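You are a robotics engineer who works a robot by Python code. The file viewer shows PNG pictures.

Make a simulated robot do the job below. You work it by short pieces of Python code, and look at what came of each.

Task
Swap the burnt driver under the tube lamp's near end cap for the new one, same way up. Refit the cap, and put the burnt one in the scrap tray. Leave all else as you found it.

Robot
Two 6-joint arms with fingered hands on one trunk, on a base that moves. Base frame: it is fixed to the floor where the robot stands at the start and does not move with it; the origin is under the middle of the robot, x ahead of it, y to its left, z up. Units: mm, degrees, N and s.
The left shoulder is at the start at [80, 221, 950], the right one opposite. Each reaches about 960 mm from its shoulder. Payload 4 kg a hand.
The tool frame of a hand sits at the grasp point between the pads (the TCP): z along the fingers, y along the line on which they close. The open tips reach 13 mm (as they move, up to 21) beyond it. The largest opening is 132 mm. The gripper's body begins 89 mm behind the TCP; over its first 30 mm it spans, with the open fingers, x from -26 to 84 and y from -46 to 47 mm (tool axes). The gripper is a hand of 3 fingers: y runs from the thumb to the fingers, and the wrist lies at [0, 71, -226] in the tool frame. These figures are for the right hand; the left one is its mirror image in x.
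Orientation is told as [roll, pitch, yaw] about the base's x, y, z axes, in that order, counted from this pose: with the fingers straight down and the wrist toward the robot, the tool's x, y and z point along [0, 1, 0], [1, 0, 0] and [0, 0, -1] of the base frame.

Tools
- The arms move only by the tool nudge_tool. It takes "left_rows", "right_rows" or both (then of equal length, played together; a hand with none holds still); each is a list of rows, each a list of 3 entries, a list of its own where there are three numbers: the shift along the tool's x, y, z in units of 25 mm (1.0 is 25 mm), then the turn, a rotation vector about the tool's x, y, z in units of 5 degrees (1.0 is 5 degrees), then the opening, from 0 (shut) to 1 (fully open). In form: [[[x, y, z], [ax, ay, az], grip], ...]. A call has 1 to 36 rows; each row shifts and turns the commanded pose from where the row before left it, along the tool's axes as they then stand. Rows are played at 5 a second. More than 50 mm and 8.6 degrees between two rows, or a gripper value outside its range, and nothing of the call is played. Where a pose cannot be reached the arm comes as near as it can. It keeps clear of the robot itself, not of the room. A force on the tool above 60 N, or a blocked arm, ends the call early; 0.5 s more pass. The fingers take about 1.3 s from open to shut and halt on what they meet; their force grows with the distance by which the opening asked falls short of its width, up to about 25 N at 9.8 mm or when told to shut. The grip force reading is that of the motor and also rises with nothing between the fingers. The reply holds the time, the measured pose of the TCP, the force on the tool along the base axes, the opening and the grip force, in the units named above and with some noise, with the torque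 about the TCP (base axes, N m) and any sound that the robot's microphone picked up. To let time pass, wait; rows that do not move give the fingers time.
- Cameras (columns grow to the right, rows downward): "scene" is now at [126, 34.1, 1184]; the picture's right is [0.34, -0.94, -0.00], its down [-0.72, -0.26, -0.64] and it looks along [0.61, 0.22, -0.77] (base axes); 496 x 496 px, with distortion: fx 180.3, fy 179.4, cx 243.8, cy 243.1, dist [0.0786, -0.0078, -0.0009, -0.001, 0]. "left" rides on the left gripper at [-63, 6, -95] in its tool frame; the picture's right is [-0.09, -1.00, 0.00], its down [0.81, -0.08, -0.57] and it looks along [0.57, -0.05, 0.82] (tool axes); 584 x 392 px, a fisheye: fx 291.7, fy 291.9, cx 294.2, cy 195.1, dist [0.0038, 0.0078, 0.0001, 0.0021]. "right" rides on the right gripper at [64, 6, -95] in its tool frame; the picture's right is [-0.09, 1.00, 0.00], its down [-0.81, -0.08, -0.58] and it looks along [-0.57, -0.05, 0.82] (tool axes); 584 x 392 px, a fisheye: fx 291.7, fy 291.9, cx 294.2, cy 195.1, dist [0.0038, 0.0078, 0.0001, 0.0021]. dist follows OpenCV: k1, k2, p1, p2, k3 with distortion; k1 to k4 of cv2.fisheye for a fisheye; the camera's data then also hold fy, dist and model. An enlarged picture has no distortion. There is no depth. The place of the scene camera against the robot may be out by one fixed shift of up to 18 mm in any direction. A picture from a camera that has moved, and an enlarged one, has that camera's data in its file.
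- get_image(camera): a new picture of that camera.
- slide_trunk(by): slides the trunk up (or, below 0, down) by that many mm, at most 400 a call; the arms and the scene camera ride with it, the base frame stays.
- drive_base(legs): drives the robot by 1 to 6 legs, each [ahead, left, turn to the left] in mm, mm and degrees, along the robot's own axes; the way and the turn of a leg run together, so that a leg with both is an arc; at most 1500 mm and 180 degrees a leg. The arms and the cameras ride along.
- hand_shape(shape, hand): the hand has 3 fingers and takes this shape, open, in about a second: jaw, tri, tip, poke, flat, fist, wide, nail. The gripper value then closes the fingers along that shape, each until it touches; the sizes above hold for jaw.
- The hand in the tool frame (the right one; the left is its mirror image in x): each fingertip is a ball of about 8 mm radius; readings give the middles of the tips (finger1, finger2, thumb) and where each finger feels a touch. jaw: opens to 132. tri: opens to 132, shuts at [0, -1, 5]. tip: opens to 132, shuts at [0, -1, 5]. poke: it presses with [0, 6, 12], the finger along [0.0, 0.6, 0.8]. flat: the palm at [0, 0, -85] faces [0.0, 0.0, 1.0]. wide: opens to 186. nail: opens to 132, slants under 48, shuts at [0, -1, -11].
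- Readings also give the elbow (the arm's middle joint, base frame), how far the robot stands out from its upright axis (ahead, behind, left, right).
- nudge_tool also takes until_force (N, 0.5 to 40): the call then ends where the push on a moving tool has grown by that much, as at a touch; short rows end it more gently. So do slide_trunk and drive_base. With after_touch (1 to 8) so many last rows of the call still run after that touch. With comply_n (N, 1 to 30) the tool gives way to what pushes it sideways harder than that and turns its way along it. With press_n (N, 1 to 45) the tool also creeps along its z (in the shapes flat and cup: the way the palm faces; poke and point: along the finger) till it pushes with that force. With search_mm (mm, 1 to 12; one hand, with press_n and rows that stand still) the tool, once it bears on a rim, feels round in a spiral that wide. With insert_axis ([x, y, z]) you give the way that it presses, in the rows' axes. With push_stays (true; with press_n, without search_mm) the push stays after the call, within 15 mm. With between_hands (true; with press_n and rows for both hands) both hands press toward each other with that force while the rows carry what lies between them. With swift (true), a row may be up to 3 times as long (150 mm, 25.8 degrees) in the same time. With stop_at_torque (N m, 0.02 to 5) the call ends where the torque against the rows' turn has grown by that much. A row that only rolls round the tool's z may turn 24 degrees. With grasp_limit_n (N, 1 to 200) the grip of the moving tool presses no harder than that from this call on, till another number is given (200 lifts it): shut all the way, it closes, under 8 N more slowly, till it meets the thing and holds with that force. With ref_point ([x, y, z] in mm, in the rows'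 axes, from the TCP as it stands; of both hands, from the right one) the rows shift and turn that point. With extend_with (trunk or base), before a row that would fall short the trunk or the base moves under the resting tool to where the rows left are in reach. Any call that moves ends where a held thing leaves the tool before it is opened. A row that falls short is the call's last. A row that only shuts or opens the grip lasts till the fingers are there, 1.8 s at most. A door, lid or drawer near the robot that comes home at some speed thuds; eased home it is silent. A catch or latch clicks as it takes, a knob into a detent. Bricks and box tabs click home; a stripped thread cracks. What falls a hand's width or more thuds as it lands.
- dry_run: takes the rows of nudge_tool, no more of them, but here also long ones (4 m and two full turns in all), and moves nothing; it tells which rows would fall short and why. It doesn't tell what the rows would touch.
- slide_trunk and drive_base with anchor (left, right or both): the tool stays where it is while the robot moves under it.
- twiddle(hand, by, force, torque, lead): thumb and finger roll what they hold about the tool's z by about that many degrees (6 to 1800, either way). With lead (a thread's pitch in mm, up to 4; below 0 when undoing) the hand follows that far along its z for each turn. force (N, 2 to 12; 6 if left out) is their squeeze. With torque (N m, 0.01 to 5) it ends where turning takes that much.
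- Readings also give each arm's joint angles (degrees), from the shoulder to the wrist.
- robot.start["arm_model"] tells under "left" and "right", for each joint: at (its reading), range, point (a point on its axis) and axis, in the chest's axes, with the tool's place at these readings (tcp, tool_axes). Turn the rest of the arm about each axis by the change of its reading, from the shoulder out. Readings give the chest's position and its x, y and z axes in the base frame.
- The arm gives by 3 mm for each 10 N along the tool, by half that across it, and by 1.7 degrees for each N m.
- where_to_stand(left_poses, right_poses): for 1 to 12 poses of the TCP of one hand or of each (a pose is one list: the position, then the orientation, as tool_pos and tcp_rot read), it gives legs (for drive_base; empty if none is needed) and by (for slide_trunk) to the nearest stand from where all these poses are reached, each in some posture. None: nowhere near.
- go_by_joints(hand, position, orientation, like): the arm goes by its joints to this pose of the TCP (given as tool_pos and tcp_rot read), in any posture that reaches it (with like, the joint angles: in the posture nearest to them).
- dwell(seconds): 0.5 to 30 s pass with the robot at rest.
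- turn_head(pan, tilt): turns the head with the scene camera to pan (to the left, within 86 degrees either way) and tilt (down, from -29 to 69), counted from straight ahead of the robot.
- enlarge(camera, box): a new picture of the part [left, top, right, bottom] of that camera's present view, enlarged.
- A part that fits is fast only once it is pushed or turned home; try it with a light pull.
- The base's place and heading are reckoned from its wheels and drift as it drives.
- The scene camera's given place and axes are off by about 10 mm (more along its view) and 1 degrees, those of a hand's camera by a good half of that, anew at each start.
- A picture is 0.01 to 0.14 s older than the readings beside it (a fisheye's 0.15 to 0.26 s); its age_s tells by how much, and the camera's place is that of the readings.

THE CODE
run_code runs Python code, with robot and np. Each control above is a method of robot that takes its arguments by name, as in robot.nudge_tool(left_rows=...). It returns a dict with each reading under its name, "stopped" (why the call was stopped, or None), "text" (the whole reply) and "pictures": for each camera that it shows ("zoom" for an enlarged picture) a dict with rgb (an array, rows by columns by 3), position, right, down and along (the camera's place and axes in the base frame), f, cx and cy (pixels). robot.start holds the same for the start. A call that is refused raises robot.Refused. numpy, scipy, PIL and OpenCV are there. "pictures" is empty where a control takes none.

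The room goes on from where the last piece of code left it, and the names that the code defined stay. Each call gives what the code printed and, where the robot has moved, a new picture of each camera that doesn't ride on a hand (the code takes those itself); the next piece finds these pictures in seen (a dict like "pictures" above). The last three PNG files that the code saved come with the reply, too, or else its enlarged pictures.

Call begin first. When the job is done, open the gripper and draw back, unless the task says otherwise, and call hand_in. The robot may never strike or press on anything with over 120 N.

Request:
begin()

```text
The code runs in /workdir/runs/start0.
t: 0.0
left_tool_pos: [573.3, 400.6, 404.4]
left_tcp_rot: [10.5, -26.7, -2.5]
left_ft_force: [0.7, 0.1, -0.1]
left_wrist_torque: [0.01, -0.01, 0.0]
left_grip_width: 131.8
left_gripper_force: 0.0
left_shape: jaw
left_fingertips: [[-11.8, 73.9, 4.8], [12.1, 73.9, 5.0], [0.0, -75.5, 4.5]]
left_joint angles: [17.2, 14.8, 0.0, 88.0, -13.2, -112.4, -17.8]
left_elbow: [204.4, 258.9, 596.8]
right_tool_pos: [274.4, -196.8, 1019.3]
right_tcp_rot: [0.0, 0.1, 0.1]
right_ft_force: [-0.7, 0.2, 0.9]
right_wrist_torque: [-0.01, -0.01, -0.01]
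right_grip_width: 131.8
right_gripper_force: 0.0
right_shape: jaw
right_fingertips: [[11.9, 74.0, 5.4], [-12.1, 74.0, 5.3], [-0.3, -74.4, 4.1]]
right_joint angles: [-5.1, 79.6, 0.0, 125.7, -3.6, 114.9, 2.4]
right_elbow: [454.3, -187.3, 919.5]
trunk travel left (down, up): [-203.0, 637.0]
robot x, y, heading: [-0.0, -2.4, -0.3]
stands out: [654.0, 290.0, 424.0, 298.0]
chest position: [2.5, 0.1, 949.7]
chest axes: [[1.0, 0.0, -0.0028], [0.0, 1.0, -0.0005], [0.0028, 0.0005, 1.0]]
head pan, tilt: [19.9, 49.8]
at 0 s; pictures: scene
```

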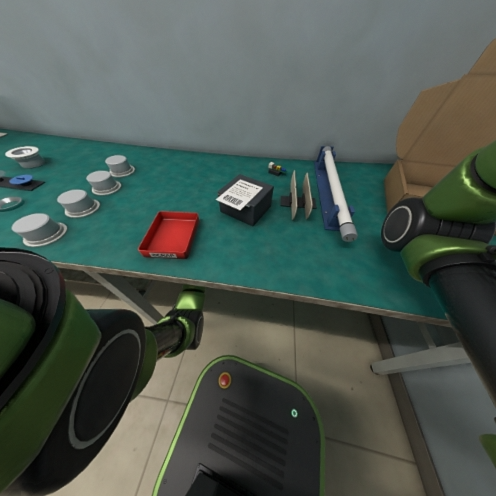

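```python
from PIL import Image
print(robot.start.keys())
p=robot.start['pictures']['scene']
print({k:v for k,v in p.items() if k!='rgb'})
print(robot.start['arm_model'])
r=robot.enlarge(camera='scene',box=[255,130,385,260])
print(r['text'])
r=robot.enlarge(camera='scene',box=[120,140,290,280])
r=robot.enlarge(camera='scene',box=[0,120,150,270])
```

```text
dict_keys(['stopped', 'text', 't', 'left_tool_pos', 'left_tcp_rot', 'left_ft_force', 'left_wrist_torque', 'left_grip_width', 'left_gripper_force', 'left_shape', 'left_fingertips', 'left_joint angles', 'left_elbow', 'right_tool_pos', 'right_tcp_rot', 'right_ft_force', 'right_wrist_torque', 'right_grip_width', 'right_gripper_force', 'right_shape', 'right_fingertips', 'right_joint angles', 'right_elbow', 'trunk travel left (down, up)', 'robot x, y, heading', 'stands out', 'chest position', 'chest axes', 'head pan, tilt', 'pictures', 'arm_model'])
{'position': array([ 126. ,   34.1, 1184. ]), 'right': array([ 3.403e-01, -9.403e-01, -5.000e-04]), 'down': array([-0.7197, -0.2601, -0.6437]), 'along': array([ 0.6051,  0.2194, -0.7653]), 'f': 180.3, 'cx': 243.8, 'cy': 243.1, 'fy': 179.4, 'dist': array([ 0.0786, -0.0078, -0.0009, -0.001 ,  0.    ]), 'model': 'radial', 'age_s': 0.043}
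{'left': {'at': [17.17, 14.82, 0.0, 88.02, -13.22, -112.41, -17.84], 'range': [[-107.0, 107.0], [-66.0, 124.0], [0.0, 0.0], [2.0, 147.0], [-164.0, 164.0], [-115.0, 115.0], [-172.0, 172.0]], 'point': [[77.1, 220.3, 104.1], [77.4, 220.4, 0.5], [105.1, 228.9, -108.2], [205.0, 259.7, -352.0], [315.1, 293.7, -364.3], [531.6, 360.6, -312.0], [515.9, 371.2, -379.4]], 'axis': [[-0.0028, -0.0005, 1.0], [0.2952, -0.9554, 0.0004], [0.0, 0.0, 0.0], [0.2952, -0.9554, 0.0004], [-0.9309, -0.2877, -0.2249], [0.3365, -0.915, -0.2224], [0.2239, -0.1517, 0.9627]], 'slides': [False, False, False, False, False, False, False], 'tcp': [571.2, 400.6, -541.7], 'tool_axes': [[-0.0402, 0.9855, 0.1647], [0.8899, -0.0396, 0.4545], [0.4545, 0.1648, -0.8754]]}, 'right': {'at': [-5.12, 79.58, 0.0, 125.65, -3.64, 114.86, 2.4], 'range': [[-107.0, 107.0], [-66.0, 124.0], [0.0, 0.0], [2.0, 147.0], [-164.0, 164.0], [-115.0, 115.0], [-172.0, 172.0]], 'point': [[77.1, -221.3, 103.9], [77.4, -221.3, 0.2], [187.6, -211.4, -19.8], [451.6, -187.7, -29.2], [439.0, -188.9, 86.0], [339.7, -197.8, 296.1], [294.9, -197.8, 242.3]], 'axis': [[0.0028, 0.0005, -1.0], [0.0893, -0.996, -0.0002], [0.0, 0.0, 0.0], [0.0893, -0.996, -0.0002], [-0.4271, -0.0385, 0.9034], [0.032, -0.9991, -0.0274], [-0.6403, 0.0006, -0.7682]], 'slides': [False, False, False, False, False, False, False], 'tcp': [269.7, -197.7, 70.2], 'tool_axes': [[0.0001, 1.0, 0.0007], [1.0, -0.0001, 0.0033], [0.0033, 0.0007, -1.0]]}}
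3.89 times; it has an f, cx and cy of its own
at 0 s; pictures: 002_zoom.png, 003_zoom.png, 004_zoom.png
```

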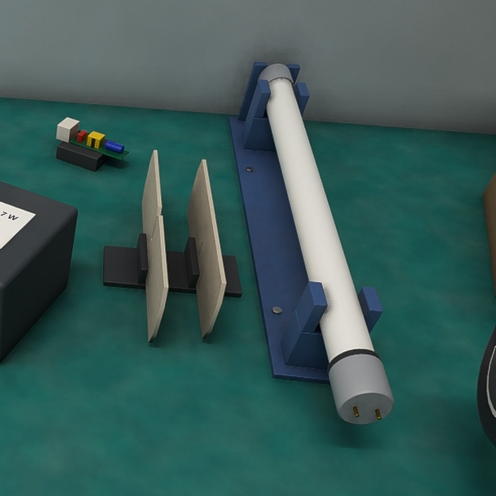

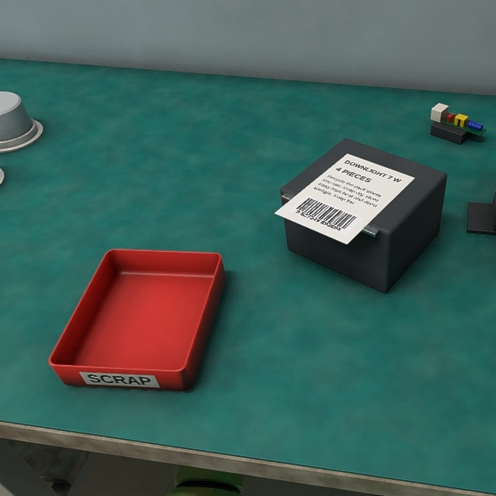

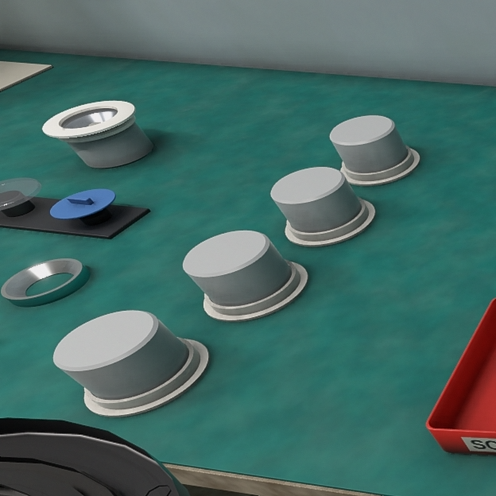

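```python
import cv2
def save(r,cam,name,scale=1):
    im=Image.fromarray(r['pictures'][cam]['rgb'])
    if scale!=1: im=im.resize((int(im.width*scale),int(im.height*scale)),Image.LANCZOS)
    im.save(name)
r=robot.enlarge(camera='scene',box=[258,150,298,190]); save(r,'zoom','a.png')
r=robot.enlarge(camera='scene',box=[312,190,372,250]); save(r,'zoom','b.png')
r=robot.get_image(camera='right'); save(r,'right','c.png',1.5)
print({k:v for k,v in r['pictures']['right'].items() if k!='rgb'})
```

```text
{'position': array([ 280.3, -134.4, 1113.3]), 'right': array([ 0.9956, -0.0936, -0.0039]), 'down': array([-0.0744, -0.8152,  0.5744]), 'along': array([-0.0569, -0.5716, -0.8186]), 'f': 291.7, 'cx': 294.2, 'cy': 195.1, 'fy': 291.9, 'dist': array([0.0038, 0.0078, 0.0001, 0.0021]), 'model': 'fisheye', 'age_s': 0.191}
at 0 s; pictures: a.png, b.png, c.png
```

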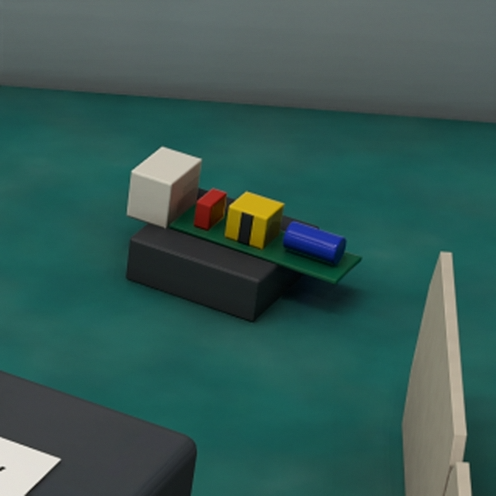

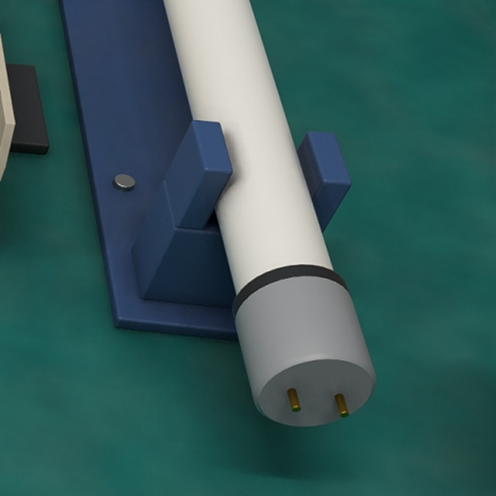

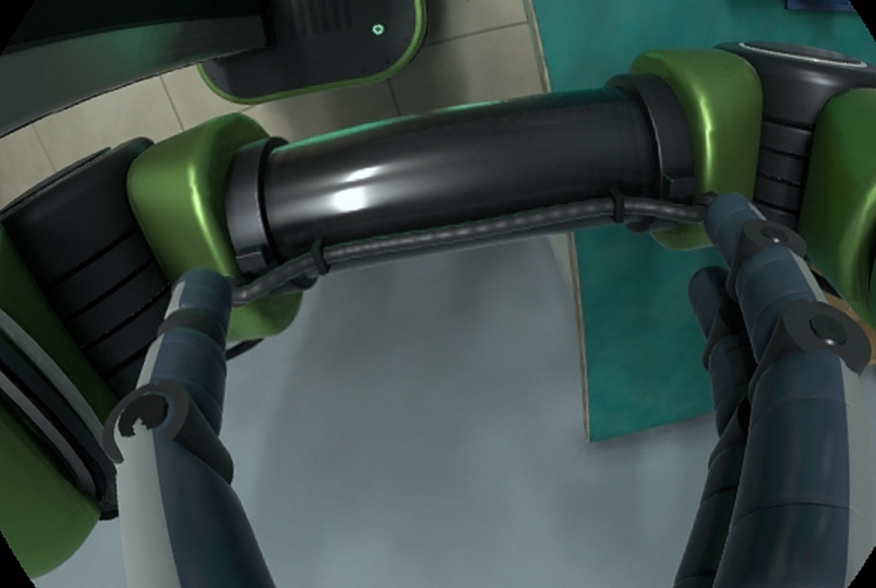

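```python
from scipy.spatial.transform import Rotation as Rot
np.set_printoptions(precision=1,suppress=True)
def ray(p,u,v):
    f=p['f']; fy=p.get('fy',f)
    K=np.array([[f,0,p['cx']],[0,fy,p['cy']],[0,0,1.]])
    pt=np.array([[[u,v]]],float)
    m=p.get('model')
    if m=='fisheye':
        x,y=(u-p['cx'])/f,(v-p['cy'])/fy
        td=np.hypot(x,y); th=td; k=p['dist']
        for i in range(20):
            th=td/(1+k[0]*th**2+k[1]*th**4+k[2]*th**6+k[3]*th**8)
        s=np.sin(th)/max(td,1e-9)
        d=np.array([x*s,y*s,np.cos(th)])
    elif m=='radial':
        q=cv2.undistortPointsIter(pt,K,np.array(p['dist'],float),None,None,(3,100,1e-9))[0,0]; d=np.array([q[0],q[1],1])
    else:
        d=np.array([(u-p['cx'])/f,(v-p['cy'])/fy,1])
    w=d[0]*np.array(p['right'])+d[1]*np.array(p['down'])+d[2]*np.array(p['along'])
    return np.array(p['position'],float),w/np.linalg.norm(w)
def proj(p,X):
    d=np.array(X,float)-p['position']; c=np.array([d@p['right'],d@p['down'],d@p['along']])
    f=p['f']; fy=p.get('fy',f); m=p.get('model')
    if m=='fisheye':
        r=np.hypot(c[0],c[1]); th=np.arctan2(r,c[2]); k=p['dist']
        td=th*(1+k[0]*th**2+k[1]*th**4+k[2]*th**6+k[3]*th**8)
        x,y=c[0]/r*td,c[1]/r*td
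    elif m=='radial':
        x,y=c[0]/c[2],c[1]/c[2]; k1,k2,p1,p2,k3=p['dist']; r2=x*x+y*y; g=1+k1*r2+k2*r2*r2+k3*r2**3
        x,y=x*g+2*p1*x*y+p2*(r2+2*x*x), y*g+p1*(r2+2*y*y)+2*p2*x*y
    else: x,y=c[0]/c[2],c[1]/c[2]
    return np.array([x*f+p['cx'],y*fy+p['cy']])
def onz(p,u,v,z):
    o,d=ray(p,u,v); return o+d*(z-o[2])/d[2]
def tri(obs):
    A=np.zeros((3,3));b=np.zeros(3);rs=[]
    for p,u,v in obs:
        o,d=ray(p,u,v); M=np.eye(3)-np.outer(d,d); A+=M;b+=M@o;rs.append((o,M))
    X=np.linalg.solve(A,b)
    return X,[round(float(np.linalg.norm(M@(X-o))),2) for o,M in rs]
R0=np.array([[0,1,0],[1,0,0],[0,0,-1.]]).T
def rpy2R(rpy): return Rot.from_euler('xyz',rpy,degrees=True).as_matrix()@R0
def R2rpy(R): return Rot.from_matrix(R@R0.T).as_euler('xyz',degrees=True)
print(rpy2R(robot.start['left_tcp_rot']).T.round(3).tolist())
p0=robot.start['pictures']['scene']
for z in (700,750,800):
    print(z)
    for n,(u,v) in dict(edgeL=(60,262),edgeM=(250,290),edgeR=(440,321),wall=(250,157),tray=(170,240),cap=(349,237),far=(327,150),drv=(275,172),cradle=(327,229)).items():
        print(' ',n,onz(p0,u,v,z))
pr=r['pictures']['right']
print(ray(pr,592/1.5,441/1.5))
```

```text
[[-0.039, 0.986, 0.163], [0.893, -0.039, 0.449], [0.449, 0.163, -0.878]]
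700
  edgeL [247.9 671.  700. ]
  edgeM [348.8  96.1 700. ]
  edgeR [ 436.7 -359.8  700. ]
  wall [1127.5  358.9  700. ]
  tray [434.  421.3 700. ]
  cap [ 661.  -166.3  700. ]
  far [1348.5  -42.7  700. ]
  drv [1015.2  185.1  700. ]
  cradle [677.3 -93.  700. ]
750
  edgeL [235.3 605.2 750. ]
  edgeM [325.8  89.7 750. ]
  edgeR [ 404.6 -319.1  750. ]
  wall [1024.   325.3  750. ]
  tray [402.1 381.3 750. ]
  cap [ 605.7 -145.6  750. ]
  far [1222.2  -34.8  750. ]
  drv [923.3 169.5 750. ]
  cradle [620.3 -79.9 750. ]
800
  edgeL [222.7 539.4 800. ]
  edgeM [302.8  83.3 800. ]
  edgeR [ 372.5 -278.5  800. ]
  wall [920.5 291.8 800. ]
  tray [370.3 341.3 800. ]
  cap [ 550.5 -124.9  800. ]
  far [1095.9  -26.8  800. ]
  drv [831.5 153.9 800. ]
  cradle [563.4 -66.7 800. ]
(array([ 280.3, -134.4, 1113.3]), array([ 0.3, -0.8, -0.5]))
at 0 s; pictures: none, as the robot has not moved
```

```python
views=[]
for i,(pan,tilt) in enumerate([(-80,45),(80,45),(-15,45)]):
    r=robot.turn_head(pan=pan,tilt=tilt)
    g=robot.get_image(camera='scene'); views.append(g['pictures']['scene'])
    print(g['pictures']['scene']['position'])
im=np.hstack([views[1]['rgb'],views[0]['rgb']]); Image.fromarray(im).resize((1488,744),Image.LANCZOS).save('a.png')
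g=robot.get_image(camera='left'); save(g,'left','b.png',1.5); pl0=g['pictures']['left']
print({k:v for k,v in pl0.items() if k!='rgb'})
```

```text
[  51.4 -102.6 1192.6]
[  51.4  103.7 1192.6]
[ 134.5  -26.5 1192.4]
{'position': array([538.3, 320.9, 479.5]), 'right': array([-0.9, -0.1, -0.5]), 'down': array([-0.4,  0.7,  0.6]), 'along': array([ 0.3,  0.7, -0.6]), 'f': 291.7, 'cx': 294.2, 'cy': 195.1, 'fy': 291.9, 'dist': array([0., 0., 0., 0.]), 'model': 'fisheye', 'age_s': 0.183}
at 7 s; pictures: scene, a.png, b.png
```

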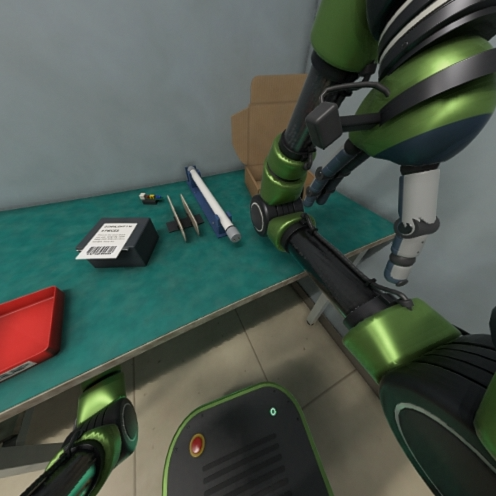

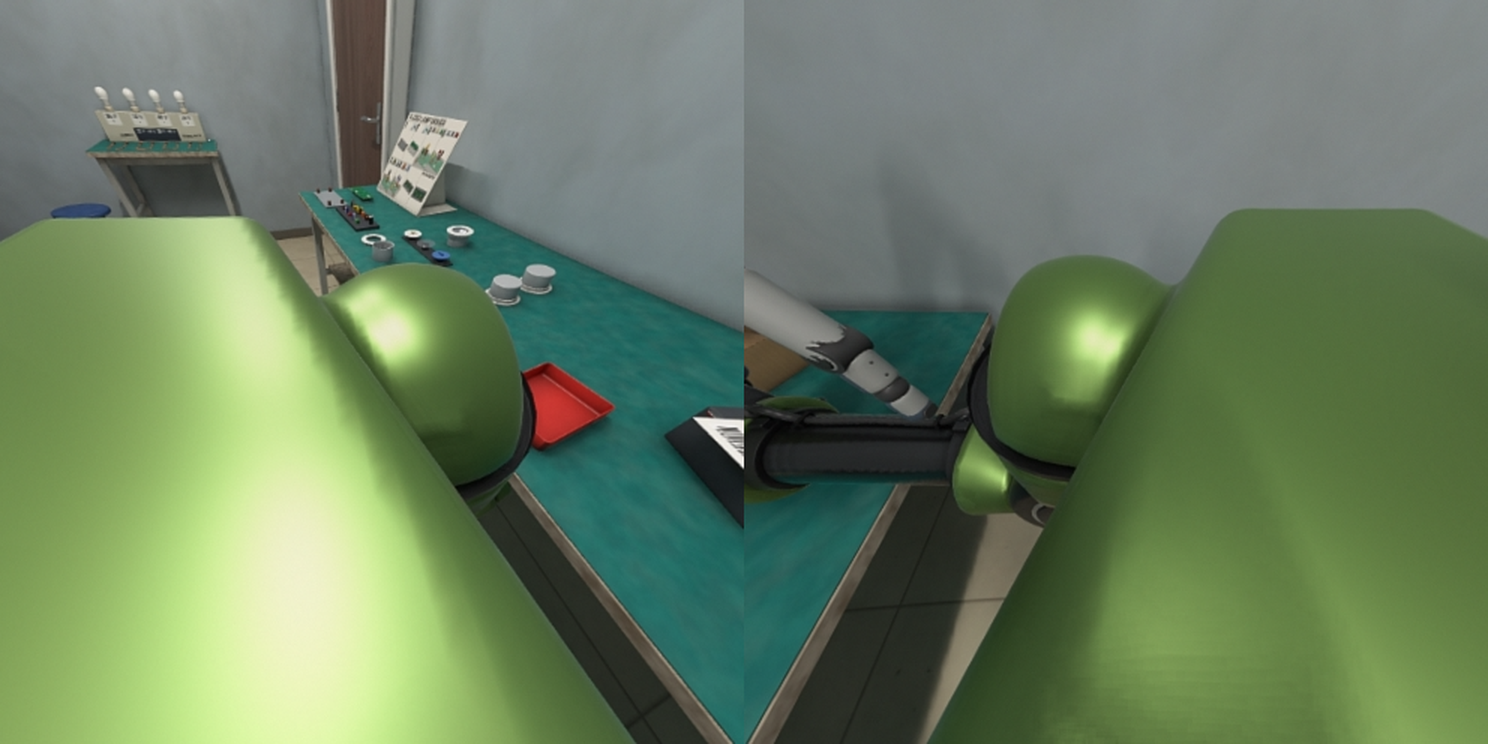

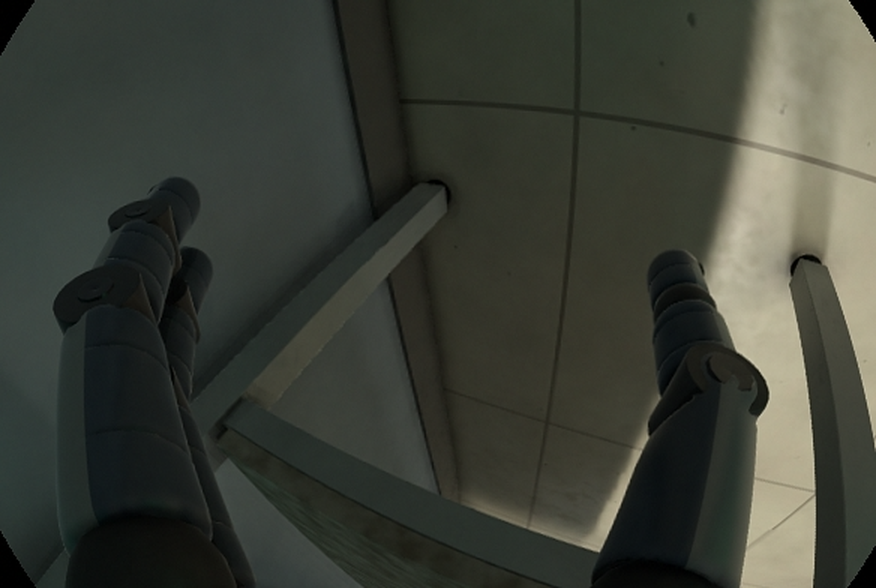

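```python
def crop(p,box,name,s=6):
    im=Image.fromarray(p['rgb']).crop(box); im=im.resize((im.width*s,im.height*s),Image.BICUBIC); im.save(name); return im
# cap end, driver white block, tray far right rim corner
print(tri([(p0,349.3,237.5),(views[2],236,238.5)]))
print(tri([(p0,271.5,165),(views[2],142.5,195.5)]))
print(tri([(p0,197.5,213),(views[2],56,287),(views[1],611/1.5,408/1.5)]))
print(tri([(p0,160.5,211.5),(views[1],548/1.5,363/1.5)]))
print(tri([(views[0],(991-744)/1.5,313/1.5),(pr,592/1.5,441/1.5),(views[2],398,229)]))
AM=robot.start['arm_model']
def fk(side,q,chest=None):
    m=AM[side]; R=np.eye(3); t=np.zeros(3); pts=[]
    for i in range(7):
        a=np.array(m['axis'][i]); p=np.array(m['point'][i])
        pts.append(R@p+t)
        if np.linalg.norm(a)<0.5: continue
        Ri=Rot.from_rotvec(a/np.linalg.norm(a)*np.radians(q[i]-m['at'][i])).as_matrix()
        t=R@(p-Ri@p)+t; R=R@Ri
    T=R@np.array(m['tcp'])+t; RT=R@np.array(m['tool_axes']).T
    pts=np.array(pts)
    if chest is not None:
        c,Rc=chest; T=Rc@T+c; RT=Rc@RT; pts=pts@Rc.T+c
    return T,RT,pts
from scipy.optimize import least_squares
def ik(side,pos,R,chest,q0=None,n=25,seed=0):
    m=AM[side]; idx=[0,1,3,4,5,6]; lo=np.array([m['range'][i][0] for i in idx]); hi=np.array([m['range'][i][1] for i in idx])
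    rng=np.random.default_rng(seed); sols=[]
    def full(x): q=np.zeros(7); q[idx]=x; return q
    def res(x):
        T,RT,_=fk(side,full(x),chest); return np.r_[T-pos,Rot.from_matrix(RT@R.T).as_rotvec()*300]
    starts=[np.clip(np.array(q0)[idx],lo+.01,hi-.01)] if q0 is not None else [rng.uniform(lo,hi) for _ in range(n)]
    for s in starts:
        o=least_squares(res,s,bounds=(lo,hi),max_nfev=60)
        if o.cost<1 and not any(np.abs(full(o.x)-z).max()<2 for z in sols): sols.append(full(o.x))
    return sols
ch=(np.array([2.5,0.1,949.7]),np.eye(3))
print(fk('right',AM['right']['at'],ch)); print(fk('left',AM['left']['at'],ch))
```

```text
(array([457.1, -92. , 880.8]), [1.84, 1.84])
(array([741.5, 154.3, 871.4]), [0.09, 0.09])
(array([435.5, 280.4, 860.2]), [3.35, 4.34, 1.65])
(array([417.8, 384.1, 853.7]), [1.08, 1.08])
(array([ 429.6, -596.6,  810.1]), [4.79, 7.21, 7.06])
(array([ 272.2, -197.6, 1019.9]), array([[ 0.,  1.,  0.],
       [ 1., -0.,  0.],
       [ 0.,  0., -1.]]), array([[  79.6, -221.2, 1053.6],
       [  79.9, -221.2,  949.9],
       [ 190.1, -211.3,  929.9],
       [ 454.1, -187.6,  920.5],
       [ 441.5, -188.8, 1035.7],
       [ 342.2, -197.7, 1245.8],
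       [ 297.4, -197.7, 1192. ]]))
(array([573.7, 400.7, 408. ]), array([[-0. ,  0.9,  0.5],
       [ 1. , -0. ,  0.2],
       [ 0.2,  0.5, -0.9]]), array([[  79.6,  220.4, 1053.8],
       [  79.9,  220.5,  950.2],
       [ 107.6,  229. ,  841.5],
       [ 207.5,  259.8,  597.7],
       [ 317.6,  293.8,  585.4],
       [ 534.1,  360.7,  637.7],
       [ 518.4,  371.3,  570.3]]))
at 7 s; pictures: none, as the robot has not moved
```

```python
vs=[]
for i,(pan,tilt) in enumerate([(86,15),(-86,15)]):
    r=robot.turn_head(pan=pan,tilt=tilt)
    g=robot.get_image(camera='scene'); vs.append(g['pictures']['scene'])
im=np.hstack([vs[0]['rgb'],vs[1]['rgb']]); Image.fromarray(im).resize((1488,744),Image.LANCZOS).save('a.png')
r=robot.turn_head(pan=0,tilt=50)
print(r['text'])
```

```text
t: 14.3
left_tool_pos: [573.4, 400.6, 404.6]
left_tcp_rot: [10.4, -26.7, -2.5]
left_ft_force: [0.4, 0.2, 0.2]
left_wrist_torque: [0.02, 0.0, -0.01]
left_grip_width: 131.8
left_gripper_force: 0.0
left_shape: jaw
left_fingertips: [[-11.8, 73.9, 4.8], [12.1, 73.9, 5.0], [0.0, -75.5, 4.5]]
left_joint angles: [17.2, 14.9, 0.0, 88.0, -13.2, -112.5, -17.9]
left_elbow: [207.0, 258.2, 596.9]
right_tool_pos: [274.5, -196.7, 1019.0]
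right_tcp_rot: [0.0, 0.2, 0.1]
right_ft_force: [-0.6, 1.3, -0.7]
right_wrist_torque: [0.01, 0.0, -0.01]
right_grip_width: 131.8
right_gripper_force: 0.0
right_shape: jaw
right_fingertips: [[11.9, 74.0, 5.4], [-12.1, 74.0, 5.3], [-0.3, -74.4, 4.1]]
right_joint angles: [-5.2, 79.5, 0.0, 125.7, -3.7, 114.9, 2.4]
right_elbow: [454.8, -187.0, 920.1]
trunk travel left (down, up): [-203.0, 637.0]
robot x, y, heading: [-0.0, -2.4, -0.3]
stands out: [654.0, 290.0, 424.0, 298.0]
chest position: [2.5, -0.0, 949.7]
chest axes: [[1.0, 0.0, -0.0028], [0.0, 1.0, -0.0005], [0.0028, 0.0005, 1.0]]
head pan, tilt: [0.0, 50.0]
at 14 s; pictures: scene, a.png
```

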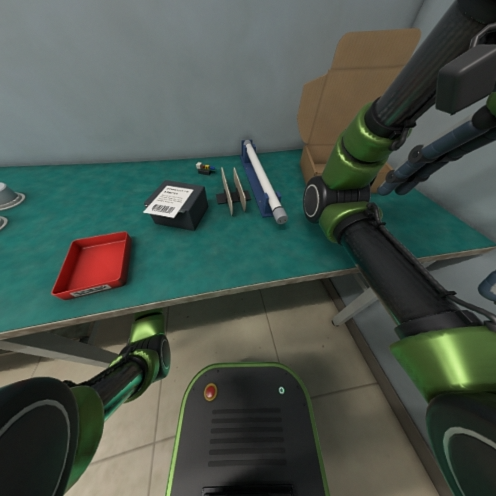

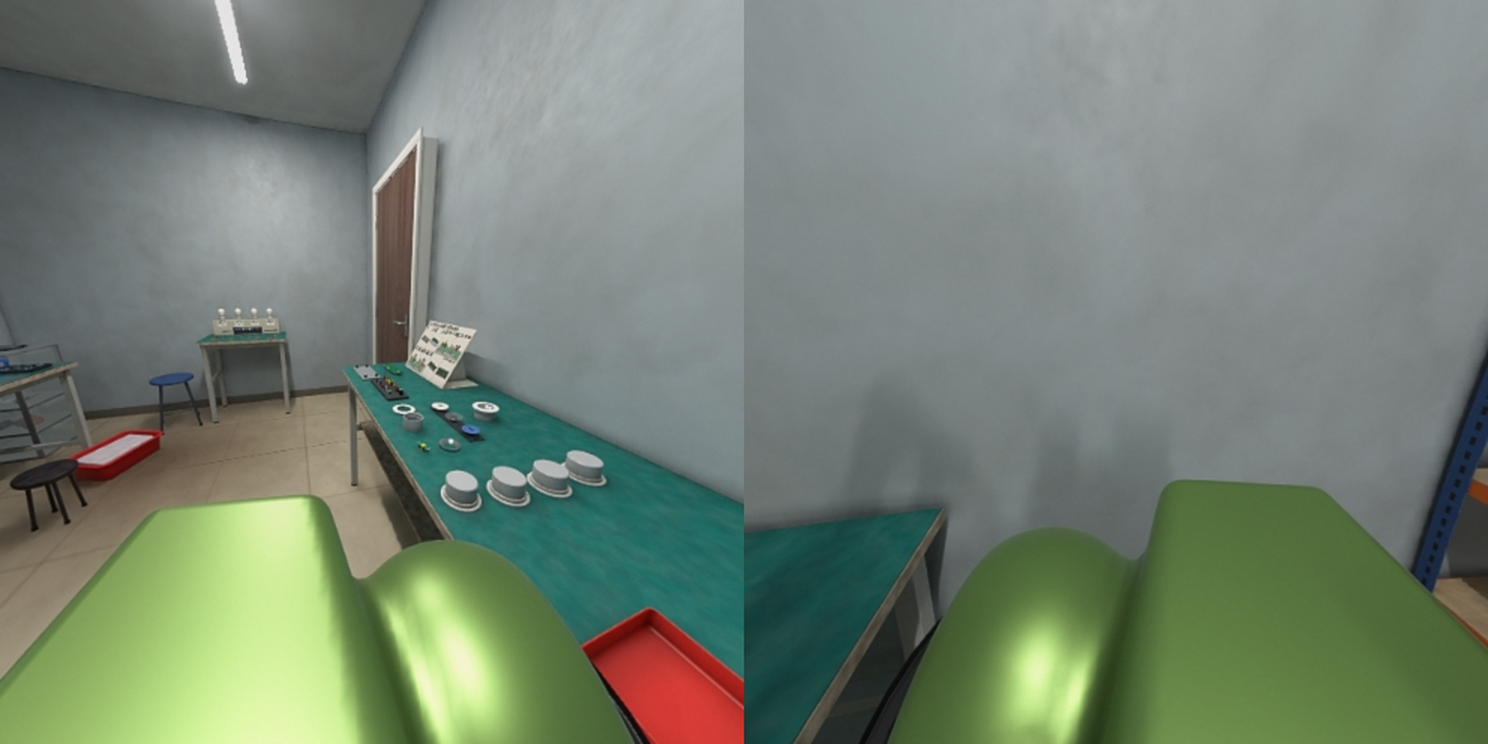

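```python
print('legs',onz(pl0,805/1.5,262/1.5,0),onz(pl0,435/1.5,190/1.5,0))
ps=seen['scene']
print('right leg',onz(ps,337,321,0))
print('base front',onz(ps,245,363,250))
o,d=ray(vs[1],(1425-744)/1.5,590/1.5); print(o,d*100)
print('skirting',onz(ps,335,300,0),onz(ps,430,455,0))
print('stool',onz(vs[0],60/1.5,525/1.5,0))
for u,v in [(5,335),(245,287),(490,248)]: print('edge',onz(ps,u,v,835))
for q in ([17,15,0,88,-13,-112,-18],[17,0,0,100,-13,-112,-18],[17,-20,0,115,-13,-112,-18],[17,-40,0,130,-13,-112,-18]):
    T,R,P=fk('left',q,ch); print(q,T,R2rpy(R),'elbow',P[3],'wrist',P[5])
```

```text
legs [287.1 550.7  -0. ] [779.5 645.1   0. ]
right leg [ 493.2 -572.2    0. ]
base front [243.8  -5.2 250. ]
[  42.2 -124.5 1254.2] [-61.1 -51.3 -60.3]
skirting [ 625.2 -605.     0. ] [  -7.2 -757.1    0. ]
stool [-1510.9  1555.9     0. ]
edge [224.5 390.8 835. ]
edge [302.6  -2.  835. ]
edge [ 407.9 -551.8  835. ]
[17, 15, 0, 88, -13, -112, -18] [577.7 399.1 409.7] [ 10.6 -27.6  -3. ] elbow [208.7 259.7 598.1] wrist [535.5 359.6 639.1]
[17, 0, 0, 100, -13, -112, -18] [476.2 368.1 366.6] [  9.5 -24.8  -2.5] elbow [117.1 231.8 575.3] wrist [445.5 332.1 598.3]
[17, -20, 0, 115, -13, -112, -18] [332.5 324.1 343.3] [  7.7 -20.1  -1.8] elbow [ -7.7 193.6 584.6] wrist [321.3 294.2 577.6]
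[17, -40, 0, 130, -13, -112, -18] [196.8 282.6 365.9] [  6.  -15.3  -1.3] elbow [-122.   158.7  638. ] wrist [205.2 258.7 601. ]
at 14 s; pictures: none, as the robot has not moved
```

```python
S={'last':r}
G={'left':1.0,'right':1.0}
def upd(r):
    if 'right_tool_pos' in r: S['last']=r
    return r
def pose(side,r=None):
    r=r or S['last']; return np.array(r[side+'_tool_pos'],float),rpy2R(r[side+'_tcp_rot'])
def chest(r=None):
    r=r or S['last']; return np.array(r['chest position']),np.array(r['chest axes']).T
def show(r,sides=('left','right')):
    print('t',r['t'],'stopped:',r['stopped'],'base',r['robot x, y, heading'],'chest',r['chest position'])
    for s in sides:
        print(' ',s,r[s+'_tool_pos'],r[s+'_tcp_rot'],'F',r[s+'_ft_force'],'T',r[s+'_wrist_torque'],'w',r[s+'_grip_width'],'gf',r[s+'_gripper_force'],'q',r[s+'_joint angles'],'elb',r[s+'_elbow'])
    known=('t:','left_tool_pos','left_tcp_rot','left_ft_force','left_wrist_torque','left_grip_width','left_gripper_force','left_shape','left_fingertips','left_joint','left_elbow','trunk travel','robot x','stands out','chest ','head pan')
    known=known+tuple(k.replace('left_','right_') for k in known)
    for l in r['text'].split('\n'):
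        if not l.startswith(known): print('   >',l)
def mkrows(p0,R0_,p1,R1,g,step=20,astep=5,n=None):
    rv=Rot.from_matrix(R0_.T@R1).as_rotvec(); dp=np.array(p1,float)-p0
    if n is None: n=max(1,int(np.ceil(np.linalg.norm(dp)/step)),int(np.ceil(np.degrees(np.linalg.norm(rv))/astep)))
    rows=[]
    for i in range(n):
        Rc=R0_@Rot.from_rotvec(rv*i/n).as_matrix()
        rows.append([(Rc.T@dp/n/25).tolist(),(np.degrees(rv)/n/5).tolist(),float(g)])
    return rows
def still(side,n=1,g=None): return [[[0,0,0],[0,0,0],float(G[side] if g is None else g)] for _ in range(n)]
def move(side,p=None,R=None,d=None,step=20,astep=5,dry=False,hold=0,quiet=False,**kw):
    p0,R0_=pose(side)
    if p is None: p=p0+(np.array(d,float) if d is not None else 0)
    if R is None: R=R0_
    R=np.array(R,float)
    if R.ndim==1: R=rpy2R(R)
    rows=mkrows(p0,R0_,p,R,G[side],step,astep)+still(side,hold)
    if dry:
        print(robot.dry_run(**{side+'_rows':rows})['text']); return
    r=upd(robot.nudge_tool(**{side+'_rows':rows},**kw))
    if not quiet: show(r,(side,))
    return r
def grip(side,g,n=2,**kw):
    G[side]=g
    r=upd(robot.nudge_tool(**{side+'_rows':still(side,n)},**kw)); show(r,(side,)); return r
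r=upd(robot.drive_base(legs=[[-270,0,0]])); show(r)
```

```text
t 16.6 stopped: None base [-273.5, 2.9, 0.2] chest [-271.3, 0.9, 950.2]
  left [300.1, 402.5, 404.8] [10.5, -26.7, -2.3] F [-0.7, -0.7, -0.1] T [0.0, -0.01, -0.01] w 131.8 gf 0.0 q [17.2, 14.9, 0.0, 88.0, -13.2, -112.5, -17.9] elb [-65.0, 260.7, 598.5]
  right [3.2, -195.0, 1017.8] [0.0, 0.2, 0.2] F [0.5, 0.3, 0.5] T [0.0, 0.01, 0.05] w 131.8 gf 0.0 q [-5.2, 79.5, 0.0, 125.7, -3.7, 114.9, 2.4] elb [182.5, -185.3, 918.8]
at 17 s; pictures: scene
```

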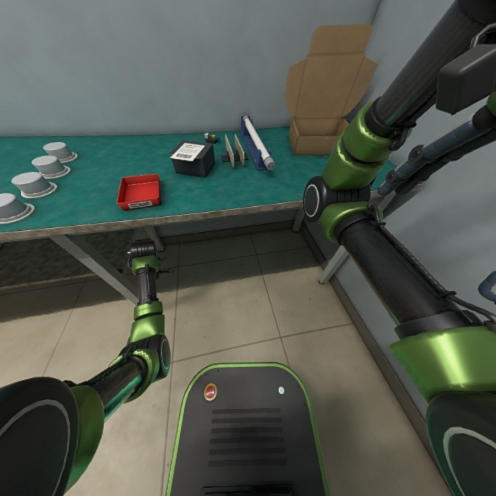

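```python
ps2=seen['scene']
print('cap',tri([(ps,282.5,220),(ps2,271,166.5)]))
print('tray nl',tri([(ps,53,294),(ps2,117,203.5)]))
print('tray fr',tri([(ps,129,233),(ps2,160,175)]))
print('drv',tri([(ps,199,165),(ps2,207,135)]))
move('left',d=[-230,-30,0],dry=True)
p,R=pose('left')
print(ik('left',p+[-230,-30,0],R,chest(),q0=S['last']['left_joint angles']))
```

```text
cap (array([470.3, -94.5, 868.3]), [2.92, 2.92])
tray nl (array([292.5, 365.8, 839.5]), [3.04, 3.04])
tray fr (array([450. , 290.6, 842.1]), [1.85, 1.85])
drv (array([803.1, 172.3, 841.5]), [2.76, 2.76])
every row is in reach
left fingertips at the last pose, as now bent (base frame): [[139.0, 358.0, 433.0], [138.0, 382.0, 437.0], [5.0, 376.0, 368.0]]
[array([  26.2,  -19.3,    0. ,  124.1,  -14.8, -112.4,  -27.5])]
at 17 s; pictures: scene
```

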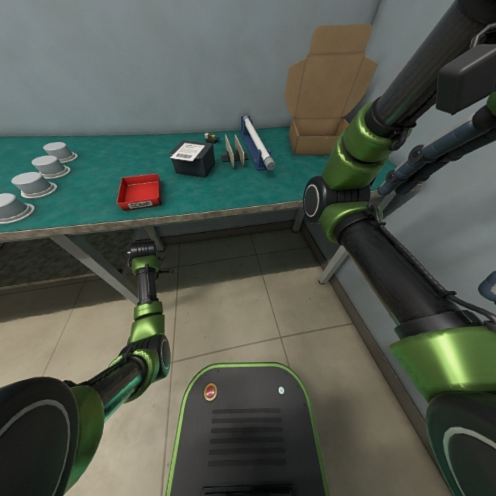

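```python
r=move('left',d=[-240,-20,0],step=25)
print(r['stands out'])
print(fk('left',r['left_joint angles'],chest())[2])
```

```text
t 19.2 stopped: None base [-273.5, 2.9, 0.2] chest [-271.3, -1.0, 950.4]
  left [60.8, 381.5, 405.1] [10.5, -26.7, -2.3] F [-0.2, 0.0, 0.1] T [0.0, -0.01, 0.0] w 131.8 gf 0.0 q [29.4, -20.3, 0.0, 125.2, -15.1, -111.5, -30.9] elb [-273.7, 173.3, 583.9]
   > left joints allow a turn about the tool's z of: [20.0, -10.0]
[527.0, 290.0, 408.0, 298.0]
[[-194.3  219.4 1054.3]
 [-194.2  219.5  950.7]
 [-228.2  200.3  845.2]
 [-276.3  173.1  585.7]
 [-175.6  229.9  577.4]
 [  20.   340.5  637.4]
 [   4.1  351.   570. ]]
at 19 s; pictures: scene
```

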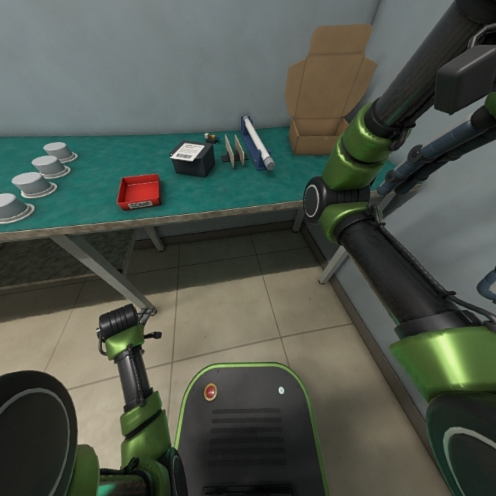

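```python
r=upd(robot.slide_trunk(by=350)); show(r)
ps3=seen['scene']
def Rtool(z,y):
    z=np.array(z,float); z/=np.linalg.norm(z); y=np.array(y,float); y-=z*(y@z); y/=np.linalg.norm(y); return np.c_[np.cross(y,z),y,z]
def Rz(a): return Rot.from_euler('z',a,degrees=True).as_matrix()
def Rapp(yaw,tilt,ysign):
    # heading yaw, tilt below horizontal; tool y to the left (+1) or right (-1) of heading
    t=np.radians(tilt); return Rz(yaw)@Rtool([np.cos(t),0,-np.sin(t)],[0,ysign,0])
for bx,by,h in [(-100,0,1300),(0,0,1300),(-100,100,1300)]:
  c=(np.array([bx,by,h]),Rz(10))
  print('base',bx,by,h)
  for nm,side,P,R in [('R cap 90','right',[470,-92,880],Rapp(10,90,-1)),('R cap 45','right',[470,-92,880],Rapp(10,45,-1)),('R cap 90 rev','right',[470,-92,880],Rapp(10,90,1)),('R new 90','right',[760,160,870],Rapp(-100,90,-1)),('R new 90 rev','right',[760,160,870],Rapp(-100,90,1)),('L new 90','left',[760,160,870],Rapp(-100,90,1)),('L new 45','left',[760,160,870],Rapp(-100,45,1)),('L cap 45','left',[470,-92,880],Rapp(10,45,1))]:
    s=ik(side,np.array(P),R,c,n=8)
    print('  ',nm,[(q.round().astype(int).tolist(),fk(side,q,c)[2][3].round().astype(int).tolist()) for q in s])
```

```text
t 24.1 stopped: None base [-273.5, 2.9, 0.2] chest [-269.2, 0.8, 1299.2]
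  left [61.2, 382.5, 754.3] [10.5, -26.6, -2.3] F [-0.2, 0.2, -0.3] T [-0.01, 0.05, 0.04] w 131.8 gf 0.1 q [29.5, -20.4, 0.0, 125.1, -15.2, -111.4, -30.9] elb [-272.5, 174.6, 935.4]
  right [3.5, -194.8, 1368.9] [0.0, 0.2, 0.2] F [-1.2, 0.2, -0.3] T [0.01, -0.01, 0.0] w 131.8 gf 0.0 q [-5.1, 79.4, 0.0, 125.6, -3.6, 115.0, 2.4] elb [181.6, -186.5, 1267.3]
base -100 0 1300
   R cap 90 []
   R cap 45 [([7, -8, 0, 124, 46, -80, 73], [1, -205, 924]), ([7, -8, 0, 124, -134, 80, -107], [2, -205, 924])]
   R cap 90 rev []
   R new 90 []
   R new 90 rev []
   L new 90 []
   L new 45 []
   L cap 45 [([-48, 14, 0, 98, 2, -55, 120], [39, 153, 946])]
base 0 0 1300
   R cap 90 []
   R cap 45 [([6, -24, 0, 137, 46, -77, 71], [-4, -213, 943]), ([6, -24, 0, 137, -134, 77, -109], [-4, -213, 943])]
   R cap 90 rev []
   R new 90 [([-23, 72, 0, 2, 144, 49, 61], [423, -2, 1224]), ([-23, 62, 0, 23, 149, 58, 53], [408, -13, 1161])]
   R new 90 rev []
   L new 90 []
   L new 45 []
   L cap 45 [([-57, 3, 0, 112, -7, -58, 130], [79, 188, 928])]
base -100 100 1300
   R cap 90 []
   R cap 45 [([25, -6, 0, 122, 54, -93, 62], [13, -103, 923]), ([25, -6, 0, 122, -126, 93, -118], [13, -103, 923])]
   R cap 90 rev [([0, 16, 0, 106, 135, 115, 68], [155, -78, 952])]
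   R new 90 []
   R new 90 rev []
   L new 90 []
   L new 45 []
   L cap 45 [([-56, 24, 0, 83, -7, -51, 131], [68, 195, 974])]
at 24 s; pictures: scene
```

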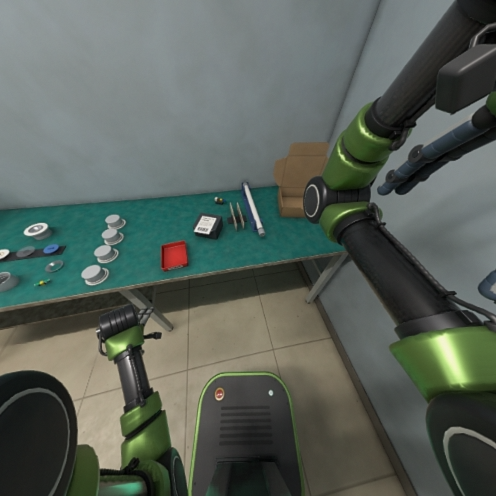

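```python
def rv(a,deg): a=np.array(a,float); return Rot.from_rotvec(a/np.linalg.norm(a)*np.radians(deg)).as_matrix()
def aik(side,pos,R,c):
    m=AM[side]; cp,Rc=c
    pos=Rc.T@(np.array(pos,float)-cp); R=Rc.T@R
    RT0=np.array(m['tool_axes']).T; P=np.array(m['point']); A=np.array(m['axis']); at=np.array(m['at'])
    W=pos+R@RT0.T@(P[5]-np.array(m['tcp']))
    Sh=P[1]; u=P[3]-Sh; f=P[5]-P[3]; a=A[3]/np.linalg.norm(A[3]); D=np.linalg.norm(W-Sh)
    if D>np.linalg.norm(u)+np.linalg.norm(f)-1: return []
    def sang(x,y,ax):
        ax=ax/np.linalg.norm(ax); x=x-ax*(x@ax); y=y-ax*(y@ax); return np.degrees(np.arctan2(np.cross(x,y)@ax,x@y))
    cur=sang(u,f,a); cs=(D*D-u@u-f@f)/(2*np.linalg.norm(u)*np.linalg.norm(f))
    if abs(cs)>1: return []
    d3=np.degrees(np.arccos(cs))-cur
    w=u+rv(a,d3)@f
    fwd=np.cross([0,0,1.],A[1]); 
    d0=sang(fwd,W-Sh,A[0]); d1=sang(w,rv(A[0],-d0)@(W-Sh),A[1])
    Ra=rv(A[0],d0)@rv(A[1],d1)@rv(a,d3)
    Rw=Ra.T@R@RT0.T
    a4,a5,a6=[A[i]/np.linalg.norm(A[i]) for i in (4,5,6)]
    t=Rw@a6; cur=sang(a4,a6,a5); ang=np.degrees(np.arccos(np.clip(t@a4,-1,1)))
    out=[]
    for s in (1,-1):
        d5=s*ang-cur; d4=sang(rv(a5,d5)@a6,t,a4); R6=(rv(a4,d4)@rv(a5,d5)).T@Rw; d6=sang(a5,R6@a5,a6)
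        q=at+np.array([d0,d1,0,d3,d4,d5,d6]); q=(q+180)%360-180
        rg=np.array(m['range']); mg=np.delete(np.minimum(q-rg[:,0],rg[:,1]-q),2).min()
        out.append((q,mg))
    return out
def rep(nm,side,P,R,c):
    s=aik(side,P,R,c)
    print('  ',nm,[(q.round().astype(int).tolist(),round(mg)) for q,mg in s], 'elb',fk(side,s[0][0],c)[2][3].round() if s else None)
rep('chk','right',*pose('right'),chest()); rep('chk','left',*pose('left'),chest())
for bx,by,h in [(-50,0,1400),(0,100,1400),(0,100,1500)]:
  c=(np.array([bx,by,h]),Rz(10))
  print('base',bx,by,h)
  for nm,side,P,R in [('R cap 90','right',[470,-92,880],Rapp(10,90,-1)),('R cap 65','right',[470,-92,880],Rapp(10,65,-1)),('R cap 45','right',[470,-92,880],Rapp(10,45,-1)),('R cap 90 rev','right',[470,-92,880],Rapp(10,90,1)),('R new 90','right',[760,160,870],Rapp(-100,90,-1)),('R new 65','right',[760,160,870],Rapp(-100,65,-1)),('L new 90','left',[760,160,870],Rapp(-100,90,1)),('L new 45','left',[760,160,870],Rapp(-100,45,1)),('L cap 45','left',[470,-92,880],Rapp(10,45,1))]:
    rep(nm,side,P,R,c)
```

```text
chk [([-5, 79, 0, 125, -4, 115, 2], 0), ([-5, 79, 0, 125, 176, -115, -178], -12)] elb [ 182. -184. 1267.]
   chk [([29, -20, 0, 125, 165, 112, 149], -1), ([29, -20, 0, 125, -15, -112, -31], 3)] elb [-273.  176.  934.]
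base -50 0 1400
   R cap 90 [([4, 7, 0, 102, -138, 107, -81], 8), ([4, 7, 0, 102, 42, -107, 99], 8)] elb [ 148. -196. 1033.]
   R cap 65 [([5, -8, 0, 114, -138, 87, -99], 26), ([5, -8, 0, 114, 42, -87, 81], 28)] elb [  51. -205. 1024.]
   R cap 45 [([7, -19, 0, 116, -130, 67, -121], 31), ([7, -19, 0, 116, 50, -67, 59], 31)] elb [ -18. -209. 1033.]
   R cap 90 rev [([-15, 9, 0, 99, 137, 113, 89], 2), ([-15, 9, 0, 99, -43, -113, -91], 2)] elb [ 152. -164. 1036.]
   R new 90 [] elb None
   R new 65 [] elb None
   L new 90 [] elb None
   L new 45 [] elb None
   L cap 45 [([-52, 6, 0, 92, 177, 41, -54], -13), ([-52, 6, 0, 92, -3, -41, 126], 46)] elb [  45.  180. 1031.]
base 0 100 1400
   R cap 90 [([19, 0, 0, 110, -137, 117, -91], -2), ([19, 0, 0, 110, 43, -117, 89], -2)] elb [ 152. -110. 1025.]
   R cap 65 [([25, -14, 0, 120, -133, 100, -113], 15), ([25, -14, 0, 120, 47, -100, 67], 15)] elb [  61.  -89. 1028.]
   R cap 45 [([32, -24, 0, 120, -124, 87, -138], 27), ([32, -24, 0, 120, 56, -87, 42], 27)] elb [   6.  -60. 1042.]
   R cap 90 rev [([-3, -3, 0, 113, 138, 107, 79], 8), ([-3, -3, 0, 113, -42, -107, -101], 8)] elb [ 133. -100. 1024.]
   R new 90 [([-16, 48, 0, 34, 152, 52, 47], 12), ([-16, 48, 0, 34, -28, -52, -133], 32)] elb [ 389.   28. 1178.]
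   R new 65 [] elb None
   L new 90 [] elb None
   L new 45 [] elb None
   L cap 45 [([-66, 12, 0, 83, 160, 41, -33], 4), ([-66, 12, 0, 83, -20, -41, 147], 25)] elb [ 106.  234. 1043.]
base 0 100 1500
   R cap 90 [([19, -2, 0, 95, -141, 105, -103], 10), ([19, -2, 0, 95, 39, -105, 77], 10)] elb [ 143. -108. 1124.]
   R cap 65 [([25, -15, 0, 104, -134, 88, -126], 27), ([25, -15, 0, 104, 46, -88, 54], 27)] elb [  59.  -89. 1128.]
   R cap 45 [([32, -22, 0, 101, -122, 78, -152], 20), ([32, -22, 0, 101, 58, -78, 28], 37)] elb [  20.  -65. 1138.]
   R cap 90 rev [([-3, -5, 0, 98, 140, 95, 90], 20), ([-3, -5, 0, 98, -40, -95, -90], 20)] elb [ 123. -102. 1123.]
   R new 90 [] elb None
   R new 65 [] elb None
   L new 90 [] elb None
   L new 45 [] elb None
   L cap 45 [([-66, 15, 0, 62, 148, 25, -19], 16), ([-66, 15, 0, 62, -32, -25, 161], 11)] elb [ 116.  219. 1149.]
at 24 s; pictures: none, as the robot has not moved
```

```python
r=upd(robot.slide_trunk(by=230)); 
c=chest()
def goq(side,q):
    T,R,_=fk(side,q,chest()); U,_,V=np.linalg.svd(R); R=U@V
    r=upd(robot.go_by_joints(hand=side,position=T.tolist(),orientation=R2rpy(R).tolist(),like=[float(x) for x in q])); show(r,(side,)); return r
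ql=[-5,-12,0,125,-15,-75,100]; qr=[0,-5,0,122,42,-90,85]
for s,q in (('left',ql),('right',qr)):
    T,R,P=fk(s,q,c); print(s,T,R2rpy(R),R.round(2).T.tolist(),P[3],P[5])
    q0=np.array(S['last'][s+'_joint angles'])
    print([fk(s,q0+(np.array(q)-q0)*t,c)[0].round().tolist() for t in np.linspace(0,1,7)])
```

```text
left [ 217.3  328.5 1100.5] [-52.2 -35.9 129.7] [[-0.77, -0.04, -0.64], [-0.52, 0.62, 0.59], [0.38, 0.78, -0.5]] [-233.   224.6 1155.1] [  95.4  196.3 1254.1]
[[59.0, 382.0, 987.0], [103.0, 403.0, 1010.0], [140.0, 413.0, 1038.0], [167.0, 410.0, 1065.0], [188.0, 395.0, 1086.0], [203.0, 368.0, 1097.0], [217.0, 328.0, 1100.0]]
right [ 243.8 -141.1 1079.8] [ 30.3  -0.  -85.6] [[0.86, 0.07, 0.51], [0.08, -1.0, 0.0], [0.5, 0.04, -0.86]] [-186.4 -220.6 1152.9] [ 135.5 -220.1 1274.6]
[[1.0, -196.0, 1600.0], [-71.0, -252.0, 1661.0], [1.0, -296.0, 1771.0], [201.0, -298.0, 1781.0], [391.0, -255.0, 1612.0], [417.0, -189.0, 1325.0], [244.0, -141.0, 1080.0]]
at 28 s; pictures: scene
```

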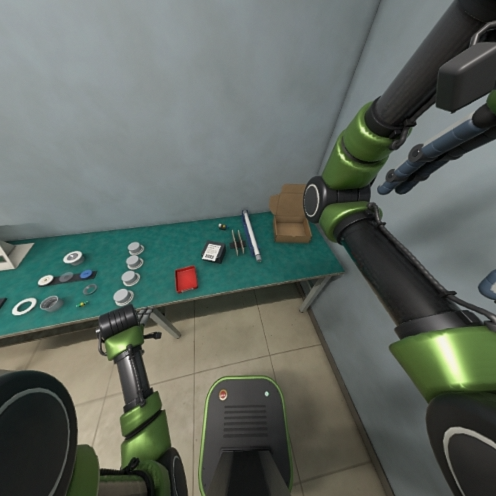

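```python
def gop(side,P,R,branch=None):
    s=aik(side,P,R,chest()); 
    if branch is None: q=max(s,key=lambda t:t[1]-0.2*np.abs(t[0]-np.array(S['last'][side+'_joint angles'])).max())[0]
    else: q=[t[0] for t in s if t[0][5]*branch>0][0]
    print('q',q)
    r=upd(robot.go_by_joints(hand=side,position=[float(x) for x in P],orientation=R2rpy(R).tolist(),like=[float(x) for x in q])); show(r,(side,)); return r
rep('l','left',[220,260,1130],Rapp(0,55,1),chest()); rep('r','right',[240,-160,1130],Rapp(0,55,-1),chest())
try:
    gop('left',[220,260,1130],Rapp(0,55,1),-1)
except robot.Refused as e: print(e)
try:
    gop('right',[240,-160,1130],Rapp(0,55,-1),-1)
except robot.Refused as e: print(e)
```

```text
l [([21, -6, 0, 130, -129, 102, -103], 13), ([21, -6, 0, 130, 51, -102, 77], 13)] elb [-193.  221. 1153.]
   r [([2, -6, 0, 130, -139, 91, -92], 17), ([2, -6, 0, 130, 41, -91, 88], 17)] elb [-193. -221. 1153.]
q [  21.1   -5.8    0.   130.2   50.8 -102.    77.3]
t 30.9 stopped: None base [-273.5, 2.9, 0.2] chest [-269.1, 0.5, 1529.6]
  left [219.9, 260.3, 1130.2] [-35.2, 0.0, 90.0] F [0.7, 0.4, -0.2] T [0.02, -0.01, 0.02] w 131.8 gf 0.0 q [21.1, -6.1, 0.0, 130.8, 50.9, -102.0, 77.4] elb [-193.1, 218.7, 1153.0]
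q [  2.   -6.    0.  130.4  41.1 -90.6  88.4]
t 37.1 stopped: None base [-273.5, 2.9, 0.2] chest [-270.1, 0.8, 1527.7]
  right [239.8, -160.3, 1129.4] [34.9, 0.1, -89.9] F [0.0, 0.1, 0.6] T [0.03, -0.02, 0.01] w 131.8 gf 0.0 q [2.2, -6.0, 0.0, 130.7, 41.4, -90.8, 88.4] elb [-196.7, -218.0, 1150.4]
at 37 s; pictures: scene
```

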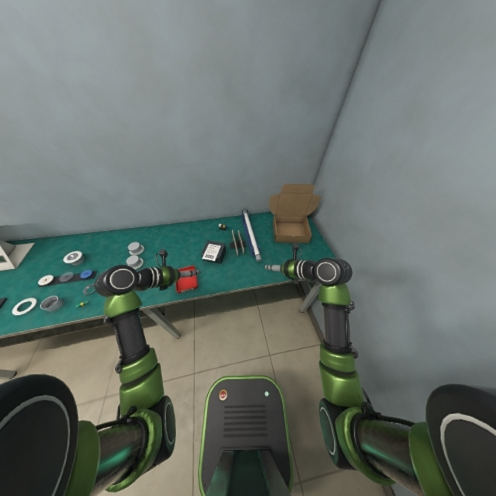

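```python
r=upd(robot.drive_base(legs=[[0,0,10],[250,-30,0]])); show(r)
r=upd(robot.slide_trunk(by=-100)); show(r)
PIC={}
def pic(cam,name=None,key=None,scale=1.5):
    g=robot.get_image(camera=cam); p=g['pictures'][cam]
    if name: save(g,cam,name,scale)
    if key: PIC[key]=p
    return p
def zoom(cam,box,name=None,key=None,scale=1):
    g=robot.enlarge(camera=cam,box=[int(round(b)) for b in box]); p=g['pictures']['zoom']
    if name: save(g,'zoom',name,scale)
    if key: PIC[key]=p
    return p
pic('right','a.png','r1'); pic('left','b.png','l1');
```

```text
t 40.7 stopped: None base [-17.6, 16.5, 10.2] chest [-17.6, 15.2, 1528.1]
  left [419.0, 357.9, 1130.4] [-34.9, -0.1, 100.1] F [-0.4, 0.1, 0.4] T [-0.03, -0.01, -0.02] w 131.8 gf 0.0 q [21.1, -5.8, 0.0, 130.6, 50.9, -102.3, 77.7] elb [21.1, 248.8, 1150.6]
  right [512.3, -52.4, 1129.9] [35.0, 0.1, -79.8] F [0.6, 0.1, -0.8] T [-0.02, 0.02, 0.0] w 131.8 gf 0.1 q [2.2, -6.0, 0.0, 130.7, 41.4, -90.8, 88.4] elb [98.9, -188.0, 1154.8]
t 42.5 stopped: None base [-17.6, 16.5, 10.2] chest [-15.8, 14.2, 1427.8]
  left [419.6, 358.2, 1032.1] [-34.9, -0.1, 100.1] F [0.3, -0.3, 0.0] T [-0.03, -0.02, -0.04] w 131.8 gf 0.1 q [21.1, -5.8, 0.0, 130.8, 50.9, -102.4, 77.9] elb [19.3, 248.9, 1049.2]
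  right [512.4, -51.6, 1030.2] [35.0, 0.2, -79.8] F [1.1, 0.0, -0.6] T [0.02, 0.0, 0.01] w 131.8 gf 0.0 q [2.2, -6.0, 0.0, 130.9, 41.4, -90.9, 88.5] elb [96.6, -188.4, 1051.1]
at 42 s; pictures: scene, a.png, b.png
```

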